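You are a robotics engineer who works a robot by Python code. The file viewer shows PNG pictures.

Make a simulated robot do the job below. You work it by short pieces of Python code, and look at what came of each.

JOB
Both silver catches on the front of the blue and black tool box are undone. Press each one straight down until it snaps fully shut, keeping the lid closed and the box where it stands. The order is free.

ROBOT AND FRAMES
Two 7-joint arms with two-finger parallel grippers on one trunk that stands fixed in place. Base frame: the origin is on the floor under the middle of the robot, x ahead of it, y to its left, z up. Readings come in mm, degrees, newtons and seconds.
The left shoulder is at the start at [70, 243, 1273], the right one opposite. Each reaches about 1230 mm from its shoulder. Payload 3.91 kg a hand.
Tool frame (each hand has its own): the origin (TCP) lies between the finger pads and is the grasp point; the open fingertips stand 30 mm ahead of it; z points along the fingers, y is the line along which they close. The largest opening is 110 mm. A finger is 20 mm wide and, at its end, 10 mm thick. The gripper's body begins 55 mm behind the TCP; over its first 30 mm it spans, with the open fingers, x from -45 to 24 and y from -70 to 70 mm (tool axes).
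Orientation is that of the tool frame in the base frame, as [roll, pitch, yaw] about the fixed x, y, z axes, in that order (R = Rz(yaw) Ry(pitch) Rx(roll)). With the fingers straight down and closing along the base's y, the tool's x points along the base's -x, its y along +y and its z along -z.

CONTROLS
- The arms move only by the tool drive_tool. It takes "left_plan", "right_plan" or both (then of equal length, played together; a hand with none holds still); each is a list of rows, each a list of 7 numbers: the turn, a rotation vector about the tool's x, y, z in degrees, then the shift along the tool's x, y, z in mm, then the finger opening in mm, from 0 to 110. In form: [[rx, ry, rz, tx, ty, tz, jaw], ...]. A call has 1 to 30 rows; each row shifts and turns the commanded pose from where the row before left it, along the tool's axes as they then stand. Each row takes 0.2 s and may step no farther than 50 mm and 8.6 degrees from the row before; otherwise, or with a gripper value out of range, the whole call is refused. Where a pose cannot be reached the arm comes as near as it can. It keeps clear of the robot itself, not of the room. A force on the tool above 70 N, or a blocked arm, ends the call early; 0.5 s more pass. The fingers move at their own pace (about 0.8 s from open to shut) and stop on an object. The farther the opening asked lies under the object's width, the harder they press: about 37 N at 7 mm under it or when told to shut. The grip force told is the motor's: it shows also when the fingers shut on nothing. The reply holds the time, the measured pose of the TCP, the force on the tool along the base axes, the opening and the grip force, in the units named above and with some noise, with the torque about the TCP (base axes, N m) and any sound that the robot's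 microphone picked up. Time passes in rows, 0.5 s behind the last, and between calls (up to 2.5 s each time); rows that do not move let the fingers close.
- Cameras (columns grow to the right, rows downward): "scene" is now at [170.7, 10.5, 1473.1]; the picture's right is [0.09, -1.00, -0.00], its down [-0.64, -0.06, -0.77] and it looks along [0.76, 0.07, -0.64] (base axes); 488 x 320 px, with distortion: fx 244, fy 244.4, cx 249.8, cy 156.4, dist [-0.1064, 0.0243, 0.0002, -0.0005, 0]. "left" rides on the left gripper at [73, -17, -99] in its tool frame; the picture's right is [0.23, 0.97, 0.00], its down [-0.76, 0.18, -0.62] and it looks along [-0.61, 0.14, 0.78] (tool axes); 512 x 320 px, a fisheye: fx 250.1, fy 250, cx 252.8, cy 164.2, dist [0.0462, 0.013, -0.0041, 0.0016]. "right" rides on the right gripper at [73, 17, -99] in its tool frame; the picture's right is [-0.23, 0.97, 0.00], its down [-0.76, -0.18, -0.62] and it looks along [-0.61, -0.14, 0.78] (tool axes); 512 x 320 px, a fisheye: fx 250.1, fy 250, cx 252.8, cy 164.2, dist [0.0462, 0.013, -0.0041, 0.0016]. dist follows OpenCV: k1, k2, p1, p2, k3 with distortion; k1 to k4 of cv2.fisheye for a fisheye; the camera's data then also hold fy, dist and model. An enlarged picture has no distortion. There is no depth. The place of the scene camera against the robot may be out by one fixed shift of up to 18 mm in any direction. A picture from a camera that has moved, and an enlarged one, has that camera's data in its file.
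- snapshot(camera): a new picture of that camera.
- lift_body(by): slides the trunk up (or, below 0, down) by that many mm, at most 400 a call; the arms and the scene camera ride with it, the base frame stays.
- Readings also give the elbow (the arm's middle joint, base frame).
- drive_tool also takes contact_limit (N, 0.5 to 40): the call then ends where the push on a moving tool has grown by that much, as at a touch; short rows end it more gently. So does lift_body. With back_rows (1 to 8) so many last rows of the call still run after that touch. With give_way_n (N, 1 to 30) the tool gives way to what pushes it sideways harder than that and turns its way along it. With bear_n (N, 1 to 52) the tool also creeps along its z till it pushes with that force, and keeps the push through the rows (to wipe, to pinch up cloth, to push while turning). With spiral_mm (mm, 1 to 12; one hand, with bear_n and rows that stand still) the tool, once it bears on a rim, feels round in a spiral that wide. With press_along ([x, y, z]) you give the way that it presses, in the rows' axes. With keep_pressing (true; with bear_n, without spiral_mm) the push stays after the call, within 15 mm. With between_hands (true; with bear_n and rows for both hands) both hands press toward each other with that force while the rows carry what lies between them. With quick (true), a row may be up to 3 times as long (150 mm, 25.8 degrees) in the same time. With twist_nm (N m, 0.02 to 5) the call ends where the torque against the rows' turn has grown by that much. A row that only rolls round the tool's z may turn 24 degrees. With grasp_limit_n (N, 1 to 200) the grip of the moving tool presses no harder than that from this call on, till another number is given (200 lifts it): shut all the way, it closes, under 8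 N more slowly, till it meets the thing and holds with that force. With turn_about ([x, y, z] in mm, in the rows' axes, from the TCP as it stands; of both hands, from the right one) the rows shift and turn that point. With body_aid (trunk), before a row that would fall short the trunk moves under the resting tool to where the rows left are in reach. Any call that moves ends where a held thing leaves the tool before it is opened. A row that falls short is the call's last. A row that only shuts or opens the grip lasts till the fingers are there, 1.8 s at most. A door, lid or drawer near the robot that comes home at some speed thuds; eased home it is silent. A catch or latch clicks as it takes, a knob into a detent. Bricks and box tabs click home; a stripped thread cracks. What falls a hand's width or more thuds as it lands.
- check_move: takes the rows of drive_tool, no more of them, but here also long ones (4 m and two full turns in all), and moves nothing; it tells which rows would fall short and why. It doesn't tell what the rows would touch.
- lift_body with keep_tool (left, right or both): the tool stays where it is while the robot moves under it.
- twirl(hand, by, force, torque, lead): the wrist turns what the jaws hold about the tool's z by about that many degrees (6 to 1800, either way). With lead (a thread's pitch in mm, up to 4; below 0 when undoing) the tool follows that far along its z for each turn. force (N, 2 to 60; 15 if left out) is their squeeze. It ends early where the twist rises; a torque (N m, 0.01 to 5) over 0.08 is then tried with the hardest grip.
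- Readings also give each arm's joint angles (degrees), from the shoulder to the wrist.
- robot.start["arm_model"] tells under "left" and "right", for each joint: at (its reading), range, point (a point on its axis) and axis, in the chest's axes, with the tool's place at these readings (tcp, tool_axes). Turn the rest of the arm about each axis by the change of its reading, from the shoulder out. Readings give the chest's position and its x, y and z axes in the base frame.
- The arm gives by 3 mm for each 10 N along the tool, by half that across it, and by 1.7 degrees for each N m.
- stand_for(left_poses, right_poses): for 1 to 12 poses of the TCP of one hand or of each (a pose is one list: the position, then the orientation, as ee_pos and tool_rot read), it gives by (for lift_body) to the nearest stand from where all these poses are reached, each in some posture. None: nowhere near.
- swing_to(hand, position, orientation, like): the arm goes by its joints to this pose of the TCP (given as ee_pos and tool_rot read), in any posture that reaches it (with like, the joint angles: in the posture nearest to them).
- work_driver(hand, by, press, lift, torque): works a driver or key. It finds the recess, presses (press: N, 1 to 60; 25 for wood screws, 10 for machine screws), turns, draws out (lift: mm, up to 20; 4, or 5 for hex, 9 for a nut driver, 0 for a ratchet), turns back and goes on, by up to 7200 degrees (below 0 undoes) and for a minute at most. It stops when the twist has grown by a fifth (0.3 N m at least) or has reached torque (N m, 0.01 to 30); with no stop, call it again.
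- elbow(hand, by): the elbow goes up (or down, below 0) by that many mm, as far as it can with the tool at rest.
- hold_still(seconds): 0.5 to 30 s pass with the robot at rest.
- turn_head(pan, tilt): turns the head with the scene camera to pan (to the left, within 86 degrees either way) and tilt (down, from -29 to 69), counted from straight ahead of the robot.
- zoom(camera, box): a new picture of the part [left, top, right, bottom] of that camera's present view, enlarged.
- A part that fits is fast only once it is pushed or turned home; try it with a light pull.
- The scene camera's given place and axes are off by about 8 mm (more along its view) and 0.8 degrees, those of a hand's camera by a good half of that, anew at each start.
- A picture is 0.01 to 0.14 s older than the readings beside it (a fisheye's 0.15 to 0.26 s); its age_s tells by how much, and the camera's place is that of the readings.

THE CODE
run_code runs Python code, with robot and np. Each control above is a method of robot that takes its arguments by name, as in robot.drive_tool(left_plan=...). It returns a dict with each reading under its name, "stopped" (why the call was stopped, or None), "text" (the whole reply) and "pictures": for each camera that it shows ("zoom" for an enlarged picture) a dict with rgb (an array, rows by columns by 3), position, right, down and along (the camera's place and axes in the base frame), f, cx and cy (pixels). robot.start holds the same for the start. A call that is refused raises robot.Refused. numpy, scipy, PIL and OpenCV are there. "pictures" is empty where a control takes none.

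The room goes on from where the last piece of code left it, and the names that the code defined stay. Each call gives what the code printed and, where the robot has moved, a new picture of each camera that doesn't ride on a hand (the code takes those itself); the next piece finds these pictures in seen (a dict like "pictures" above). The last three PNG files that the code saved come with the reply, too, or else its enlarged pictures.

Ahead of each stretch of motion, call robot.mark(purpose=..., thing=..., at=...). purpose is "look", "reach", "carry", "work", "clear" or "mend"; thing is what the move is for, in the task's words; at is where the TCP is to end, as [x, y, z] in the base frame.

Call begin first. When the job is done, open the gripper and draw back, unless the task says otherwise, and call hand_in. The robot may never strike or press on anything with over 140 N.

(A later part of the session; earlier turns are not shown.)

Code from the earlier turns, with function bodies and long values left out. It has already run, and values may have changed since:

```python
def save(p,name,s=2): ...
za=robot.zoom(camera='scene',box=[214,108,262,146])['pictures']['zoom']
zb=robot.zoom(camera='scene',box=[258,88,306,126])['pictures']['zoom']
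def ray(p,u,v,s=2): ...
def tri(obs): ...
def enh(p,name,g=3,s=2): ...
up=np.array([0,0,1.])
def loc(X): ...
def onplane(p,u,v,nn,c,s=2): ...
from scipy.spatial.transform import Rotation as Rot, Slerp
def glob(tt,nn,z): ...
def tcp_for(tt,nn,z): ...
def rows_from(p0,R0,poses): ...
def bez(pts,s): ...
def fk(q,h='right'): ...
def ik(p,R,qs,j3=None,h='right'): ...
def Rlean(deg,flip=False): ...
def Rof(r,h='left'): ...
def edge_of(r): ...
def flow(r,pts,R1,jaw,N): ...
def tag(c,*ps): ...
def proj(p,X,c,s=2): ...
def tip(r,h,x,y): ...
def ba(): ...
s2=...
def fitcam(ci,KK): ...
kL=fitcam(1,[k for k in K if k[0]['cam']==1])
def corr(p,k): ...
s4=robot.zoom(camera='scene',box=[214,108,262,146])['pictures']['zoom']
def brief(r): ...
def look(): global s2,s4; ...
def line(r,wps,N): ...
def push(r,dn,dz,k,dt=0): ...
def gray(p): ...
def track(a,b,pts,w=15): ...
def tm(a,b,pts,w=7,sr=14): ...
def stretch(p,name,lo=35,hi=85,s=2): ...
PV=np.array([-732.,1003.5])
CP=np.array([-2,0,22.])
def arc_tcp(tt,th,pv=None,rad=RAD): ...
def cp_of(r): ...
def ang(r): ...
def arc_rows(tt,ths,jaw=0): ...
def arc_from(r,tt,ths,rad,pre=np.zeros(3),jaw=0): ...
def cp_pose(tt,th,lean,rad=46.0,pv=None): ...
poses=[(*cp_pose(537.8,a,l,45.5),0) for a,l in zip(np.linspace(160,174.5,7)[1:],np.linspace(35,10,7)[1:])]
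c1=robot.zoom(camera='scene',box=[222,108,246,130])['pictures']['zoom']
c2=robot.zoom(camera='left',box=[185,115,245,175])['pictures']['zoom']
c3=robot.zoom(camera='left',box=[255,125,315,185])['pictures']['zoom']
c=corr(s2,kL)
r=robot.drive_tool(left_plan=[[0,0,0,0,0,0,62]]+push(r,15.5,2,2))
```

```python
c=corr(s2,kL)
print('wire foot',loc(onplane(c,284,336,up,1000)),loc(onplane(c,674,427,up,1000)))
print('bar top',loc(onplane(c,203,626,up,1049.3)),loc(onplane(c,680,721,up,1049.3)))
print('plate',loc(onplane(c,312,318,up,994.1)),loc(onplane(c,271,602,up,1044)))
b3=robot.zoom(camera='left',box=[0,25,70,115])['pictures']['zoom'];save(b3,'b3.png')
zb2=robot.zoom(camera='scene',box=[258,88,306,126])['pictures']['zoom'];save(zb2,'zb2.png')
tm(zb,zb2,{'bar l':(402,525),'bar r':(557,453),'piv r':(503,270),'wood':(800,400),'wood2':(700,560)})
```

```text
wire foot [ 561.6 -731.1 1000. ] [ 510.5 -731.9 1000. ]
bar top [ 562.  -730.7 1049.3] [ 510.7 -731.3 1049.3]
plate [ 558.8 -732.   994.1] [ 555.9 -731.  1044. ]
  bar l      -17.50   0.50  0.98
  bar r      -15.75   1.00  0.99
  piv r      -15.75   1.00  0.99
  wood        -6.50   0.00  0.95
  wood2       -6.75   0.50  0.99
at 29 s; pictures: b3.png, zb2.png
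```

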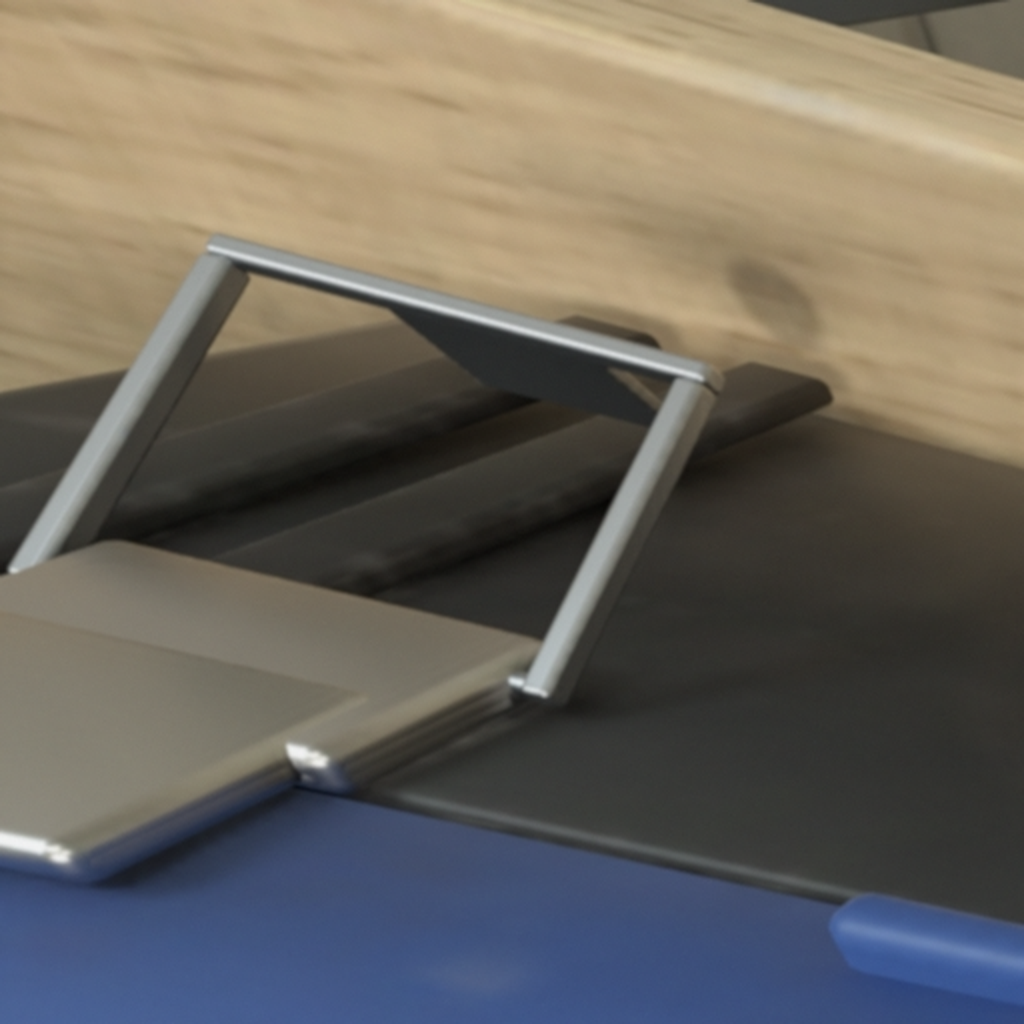

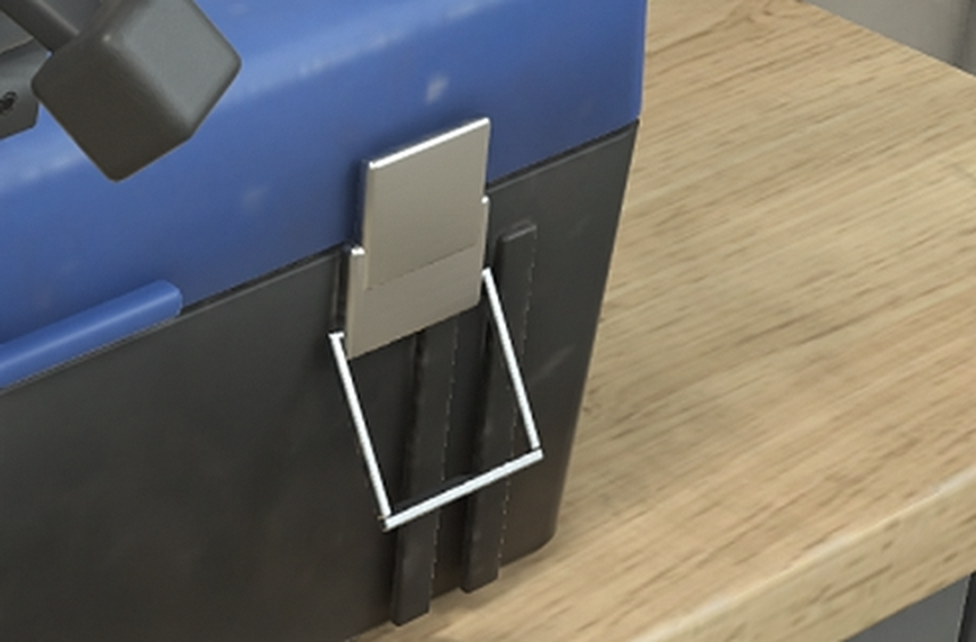

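```python
c=corr(b3,kL);print(loc(onplane(c,213,243,up,962.5)),loc(onplane(c,714,376,up,962.5)),loc(onplane(c,545,693,up,1002)))
RW=Rlean(35);tB=761.;PV=np.array([-730.,1003.])
goal=arc_tcp(tB,30.3,rad=46.5)
cps=[tcp_for(540,-668,1052),tcp_for(tB+5,-672,1030),goal]
p0=np.array(r['left_ee_pos']);sl=Slerp([0,1],Rot.concatenate([Rof(r),RW]))
fing=np.array([[x,y,z] for x in(-10,0,10) for y in(-48,-42,-36,36,42,48) for z in(30,20,10,0,-20)])
obs=np.array([[a,b,1049] for a in np.linspace(523,549,9) for b in(-730,-724,-717)]+[[tB+a,-730+25*s,1003-41*s] for a in np.linspace(-27,27,15) for s in np.linspace(0,1,12)]+[[a,-728,z] for a in np.linspace(590,800,40) for z in np.linspace(990,1060,15)])
cl=[np.linalg.norm(np.array([loc(v) for v in bez([p0]+cps,s)+sl(s).apply(fing)])[:,None]-obs,axis=2).min() for s in np.linspace(0,1,41)]
print(np.array(cl))
rows=flow(r,cps,RW,74,13);print(max(np.linalg.norm(x[3:6]) for x in rows))
ck=robot.check_move(left_plan=rows)['text'];print(ck)
if min(cl)>7 and 'every row' in ck:
    robot.mark(purpose='reach',thing='wire loop of the right silver catch',at=[float(v) for v in goal])
    r=robot.drive_tool(left_plan=rows);brief(r);print(ang(r))
    s2=robot.zoom(camera='left',box=[170,70,330,220])['pictures']['zoom'];save(s2,'s2.png')
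```

```text
[ 783.4 -706.   962.5] [ 730.2 -706.8  962.5] [ 732.9 -730.5 1002. ]
[ 8.8 12.  15.3 18.8 20.  19.7 20.2 21.8 24.3 26.9 29.2 31.3 33.3 35.1
 37.  40.4 44.9 48.2 48.7 48.9 49.  48.7 48.4 47.8 47.1 46.1 45.  43.1
 40.3 37.3 34.  30.5 26.7 22.8 18.6 14.2 10.3  7.9  8.2  9.2  9.2]
41.911618267989795
every row is in reach
stopped: None | edge [ 761.8 -718.   960.3] F(t,n,z) [-0.1 -0.7 -0.7] [179.6, 35.0, -135.0] 73.7
['clock: 32.3']
(array([ 761.9, -706.9,  962.2]), np.float64(29.567602386073617), np.float64(46.87855561788448))
at 32 s; pictures: scene, s2.png
```

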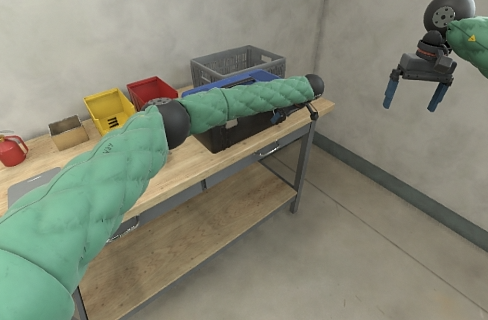

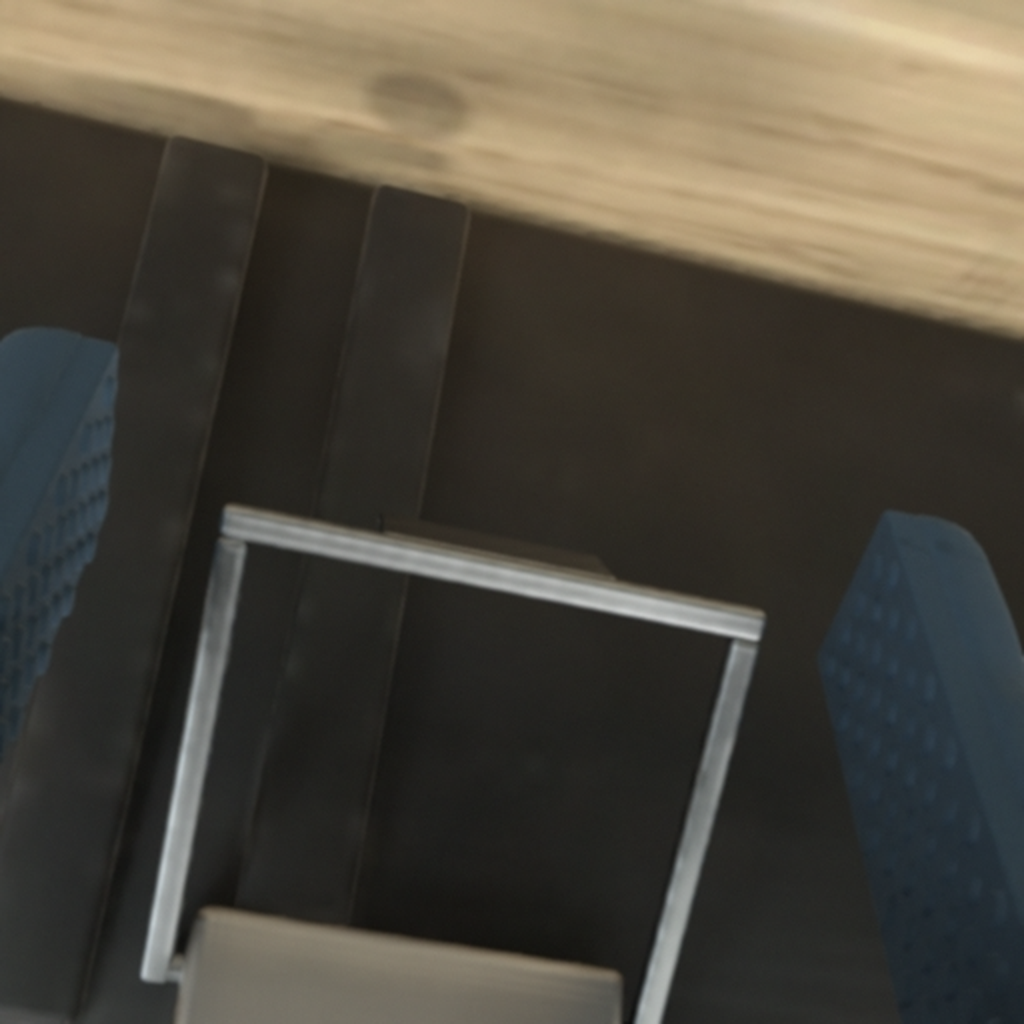

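```python
PV=np.array([-730.5,1002.3])
poses=[(*cp_pose(761,a,l,rd),0) for a,l,rd in zip(np.linspace(30.3,172.3,25)[1:],np.linspace(35,10,25)[1:],np.linspace(46,46.2,25)[1:])]
robot.mark(purpose='work',thing='right silver catch of the tool box',at=[float(v) for v in poses[-1][0]])
JAW=60.
r=robot.drive_tool(left_plan=push(r,-0.4,0.4,1,dt=-0.9)+[[0,0,0,0,0,0,0]],grasp_limit_n=10);brief(r);print(ang(r))
if 51<r['left_gripper_width']<56:
    r=robot.drive_tool(left_plan=rows_from(r['left_ee_pos'],Rof(r),poses),contact_limit=12);brief(r);print(ang(r))
def lookB():
    global s2,s4
    s2=robot.zoom(camera='left',box=[170,70,330,220])['pictures']['zoom'];save(s2,'s2.png')
    s4=robot.zoom(camera='scene',box=[258,88,306,126])['pictures']['zoom'];save(s4,'s4.png')
lookB()
```

```text
stopped: None | edge [ 760.4 -719.2  961.5] F(t,n,z) [ 0.8 -1.3 -0.1] [179.6, 34.9, -135.2] 54.2
['clock: 34.2']
(array([ 760.5, -708. ,  963.5]), np.float64(30.065062842939778), np.float64(44.830195953566594))
stopped: None | edge [ 762.1 -735.1 1038.2] F(t,n,z) [-0.4  1.3 -0.2] [-180.0, 10.1, -135.1] 54.2
['clock: 39.5']
(array([ 762.1, -725.8, 1044.7]), np.float64(173.67766567612884), np.float64(42.65106279176142))
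at 40 s; pictures: scene, s2.png, s4.png
```

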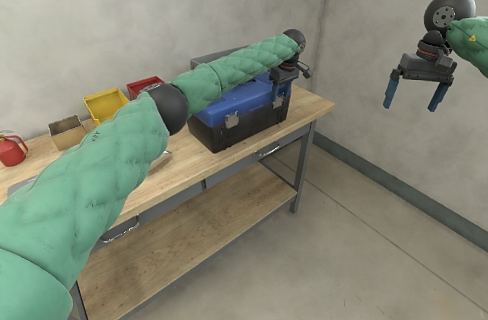

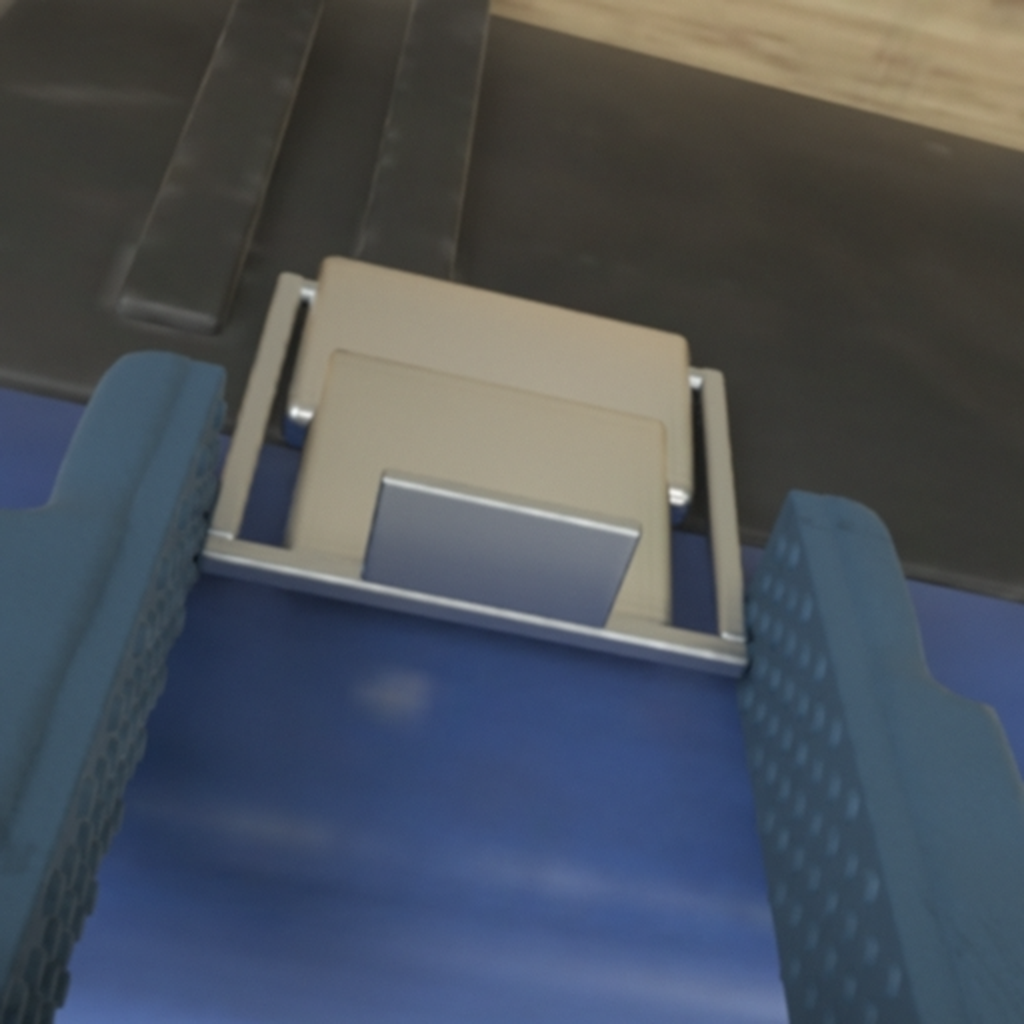

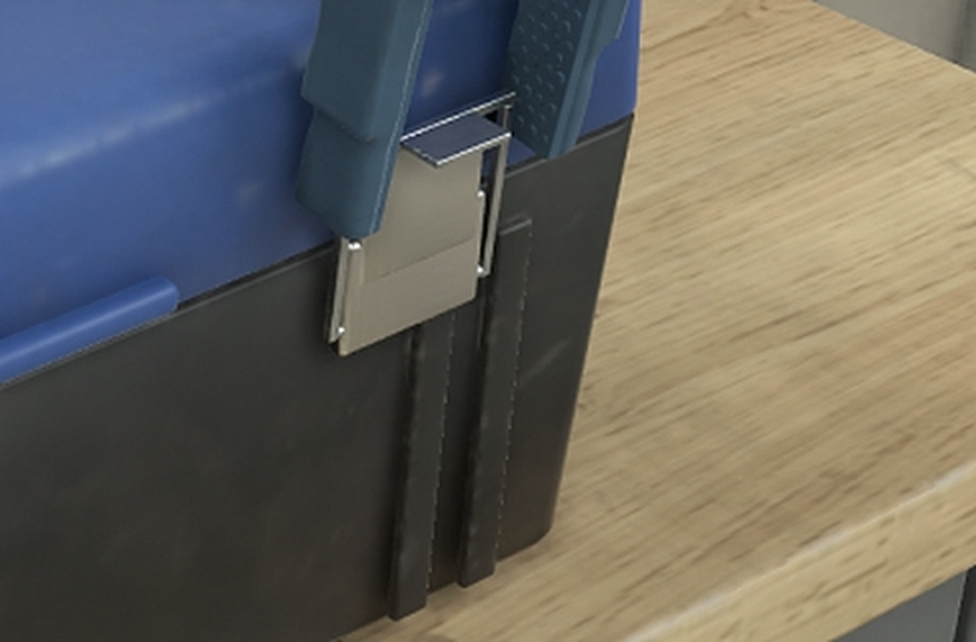

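```python
RW=Rlean(10);JAW=66.
robot.mark(purpose='clear',thing='right silver catch of the tool box',at=[float(v) for v in tcp_for(762,-719,1043)])
r=robot.drive_tool(left_plan=[[0,0,0,0,0,0,64]]+push(r,16,5,2))
brief(r);lookB()
```

```text
stopped: None | edge [ 761.9 -716.6 1045. ] F(t,n,z) [ 0.4 -0.4 -0.2] [179.9, 10.3, -134.7] 66.9
['clock: 41.0', 'heard: click']
at 41 s; pictures: scene, s2.png, s4.png
```

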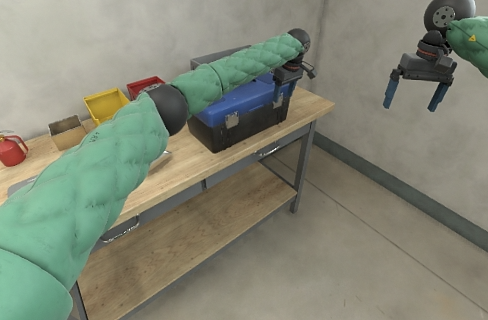

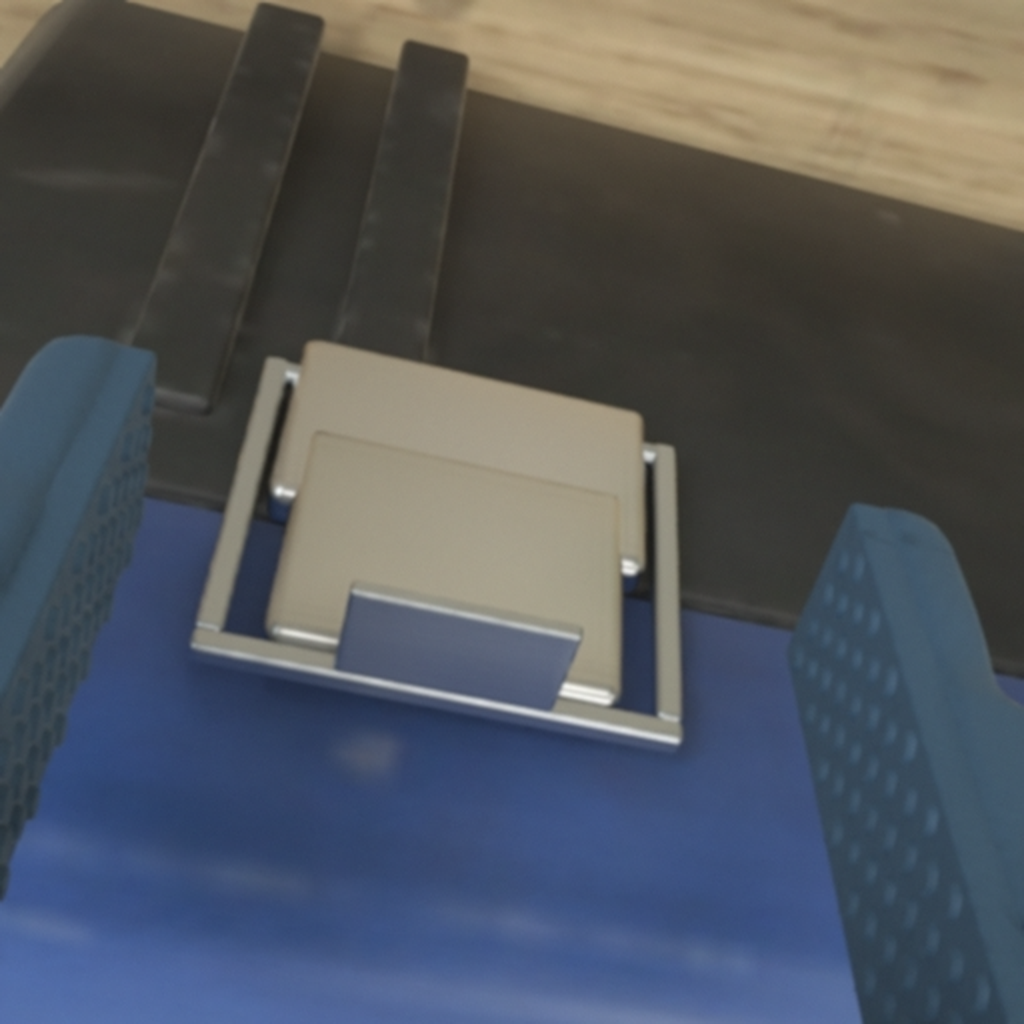

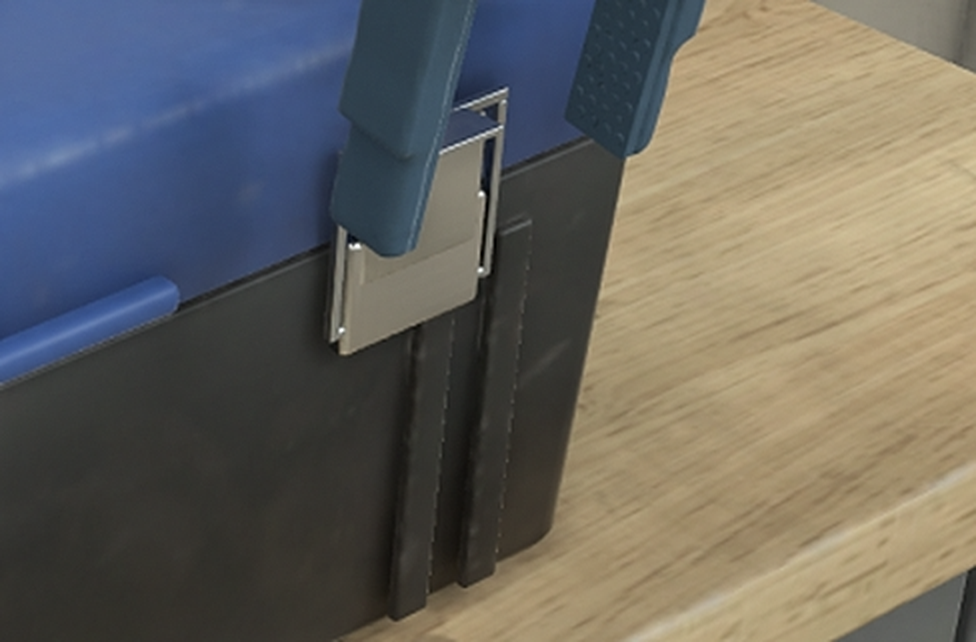

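```python
s4B=s4;JAW=38.
robot.mark(purpose='work',thing='right silver catch of the tool box',at=[float(v) for v in tcp_for(762,-733.3,1051)])
r=robot.drive_tool(left_plan=line(r,[(762,-719,1055),(762,-726,1061),(762,-733.3,1058),(762,-733.3,1041)],[1,1,1,4]),contact_limit=30)
brief(r);lookB()
tm(s4B,s4,{'pin l':(340,333),'pin r':(483,270),'low tl':(355,246),'low br':(476,298),'rib':(526,220),'wood':(700,560)})
```

```text
stopped: None | edge [ 761.7 -734.4 1050.2] F(t,n,z) [-3.   0.6 20.4] [-180.0, 10.6, -135.1] 40.1
['clock: 43.4']
  pin l        1.00   5.25  0.98
  pin r        0.25   5.75  0.99
  low tl       0.75   5.50  0.85
  low br       0.25   5.75  1.00
  rib          0.00   6.00  0.97
  wood        -0.75   5.25  0.98
at 43 s; pictures: scene, s2.png, s4.png
```

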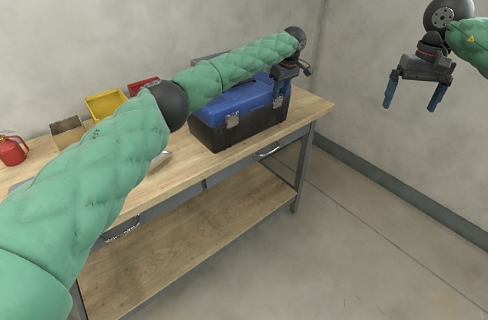

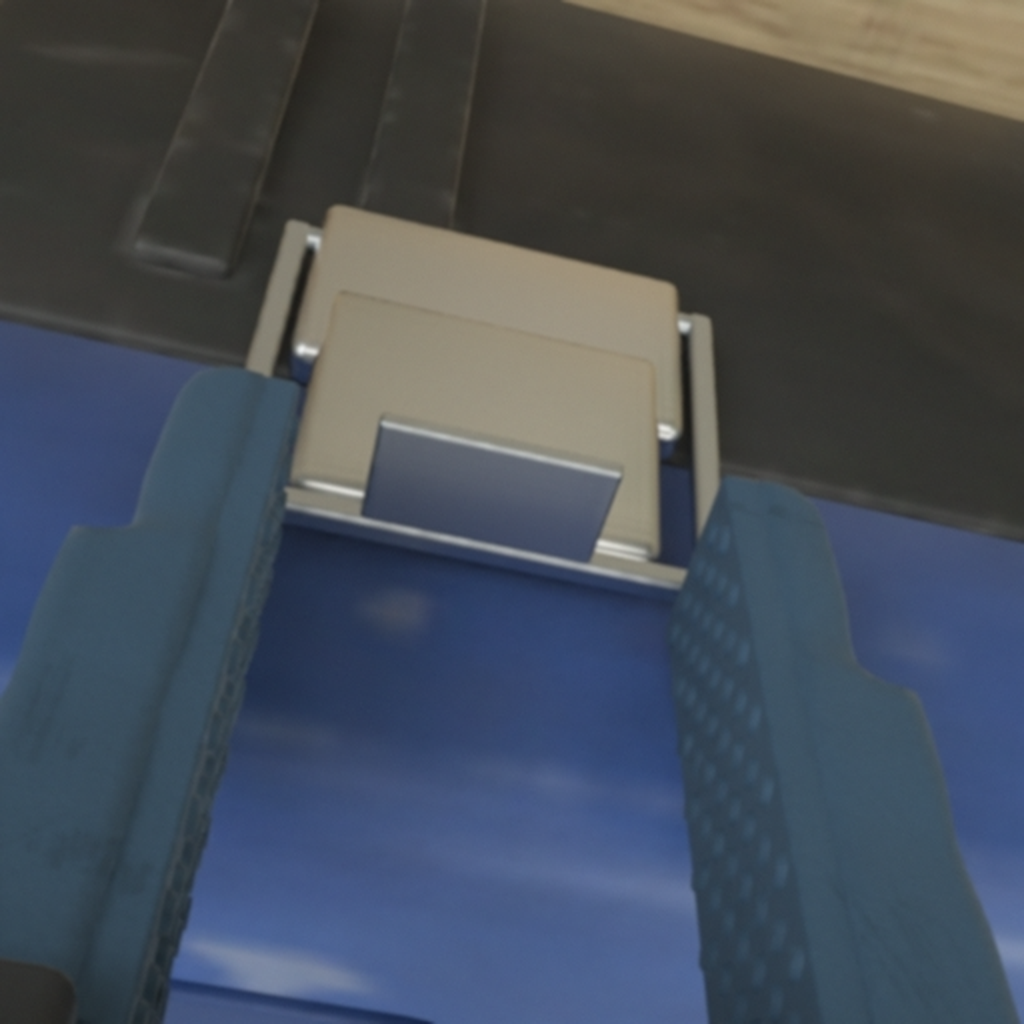

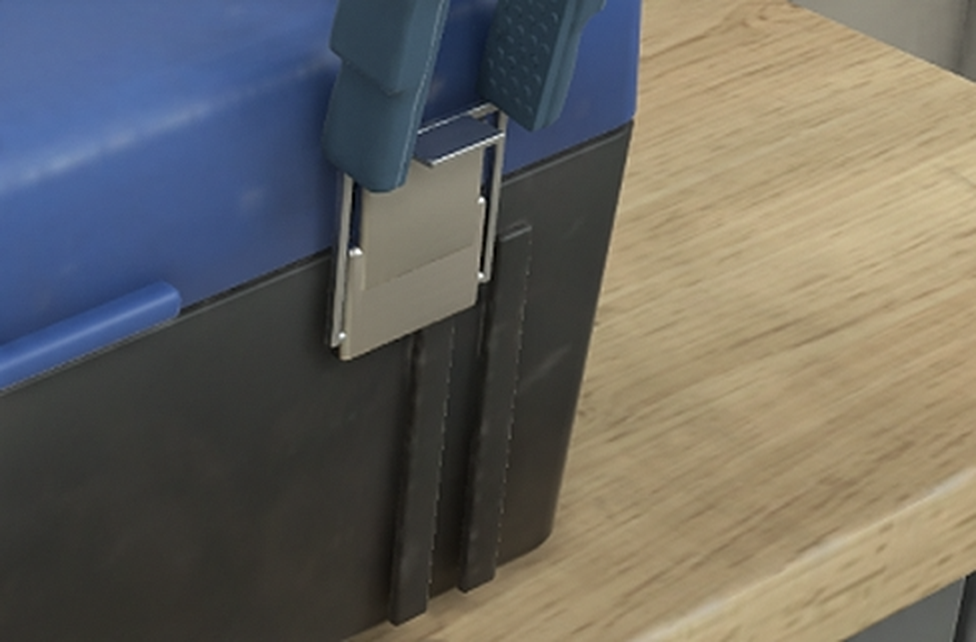

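```python
goal=tcp_for(700,-660,1190)
rows=flow(r,[tcp_for(762,-734,1110),tcp_for(745,-705,1160),goal],RW,110,9)
rows[0][6]=rows[1][6]=40.
ck=robot.check_move(left_plan=rows)['text'];print(ck)
robot.mark(purpose='clear',thing='tool box',at=[float(v) for v in goal])
r=robot.drive_tool(left_plan=rows);brief(r)
e1=robot.zoom(camera='scene',box=[214,108,262,146])['pictures']['zoom'];save(e1,'e1.png')
e2=robot.zoom(camera='scene',box=[258,88,306,126])['pictures']['zoom'];save(e2,'e2.png')
e3=robot.zoom(camera='scene',box=[178,62,298,158])['pictures']['zoom'];save(e3,'e3.png',3)
tm(za,e1,{'rib':(262,322),'spot':(613,598)},sr=20);tm(zb,e2,{'rib':(535,230),'wood':(700,560)},sr=20)
```

```text
every row is in reach
stopped: None | edge [ 698.5 -659.5 1183.9] F(t,n,z) [ 0.9  0.2 -0.4] [179.9, 9.7, -134.8] 109.8
['clock: 46.3']
  rib        -23.75 -12.50  0.93
  spot       -13.00  -5.00  0.86
  rib        -16.00 -12.25  0.97
  wood        -9.75  -7.75  0.97
at 46 s; pictures: scene, e1.png, e2.png, e3.png
```

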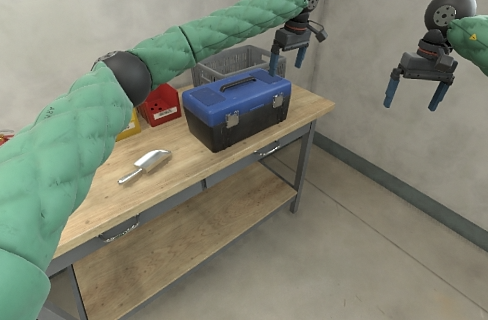

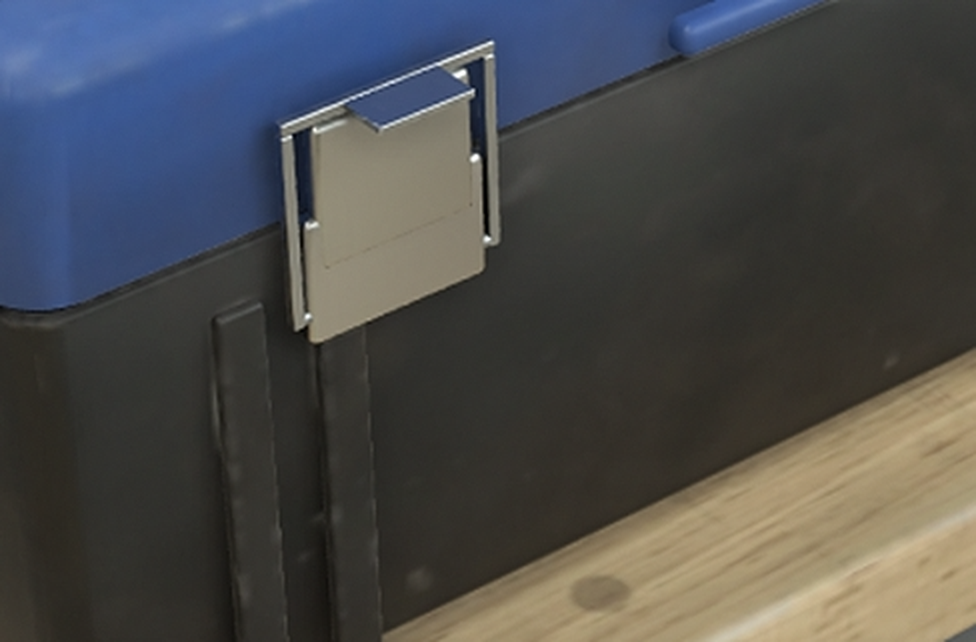

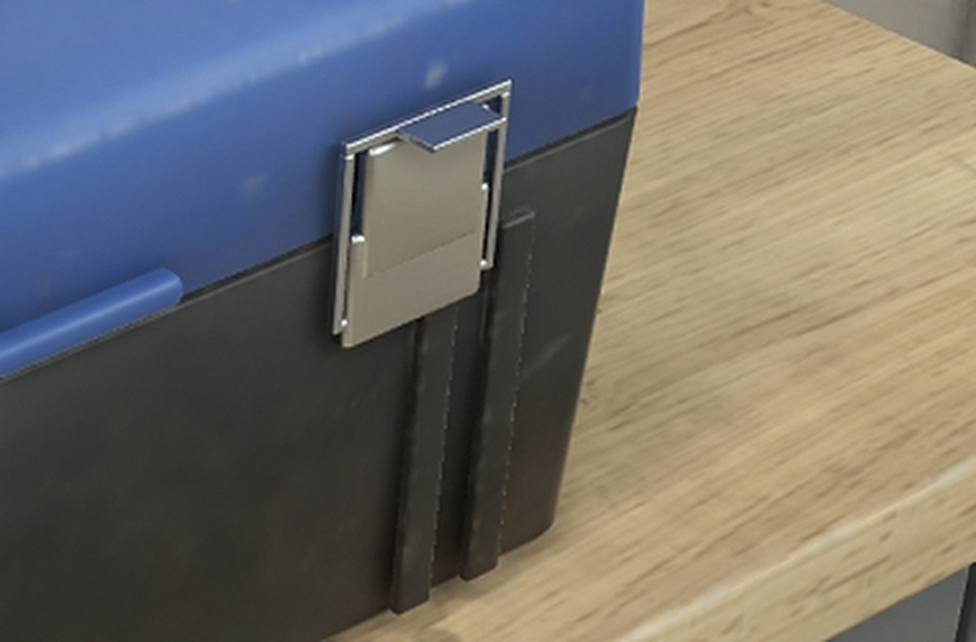

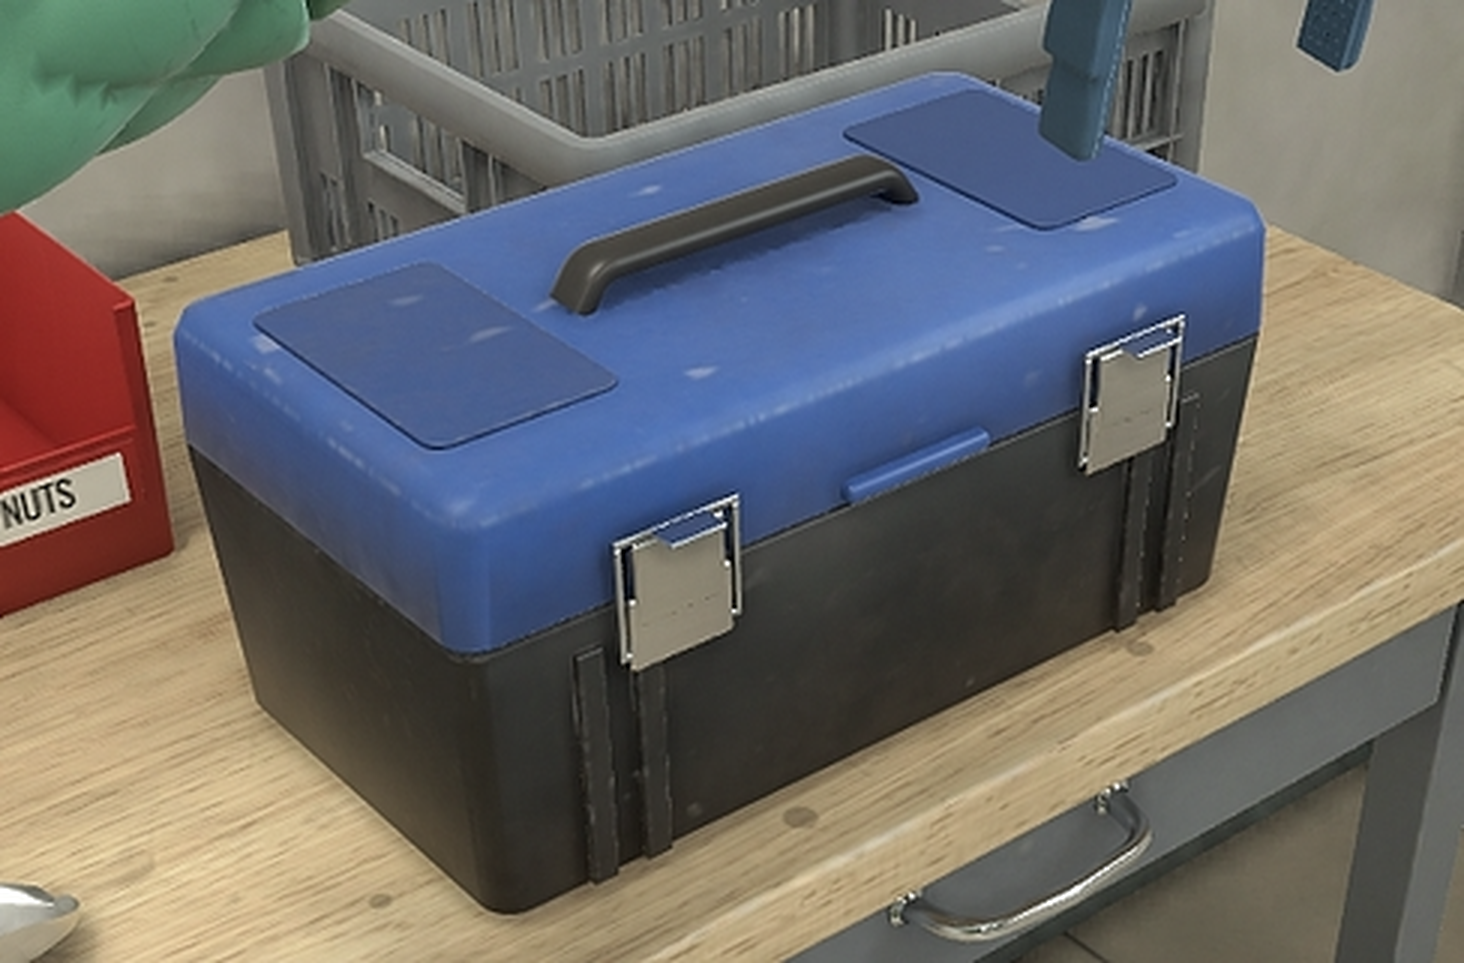

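Request:
hand_in()

```text
Handed in.
```

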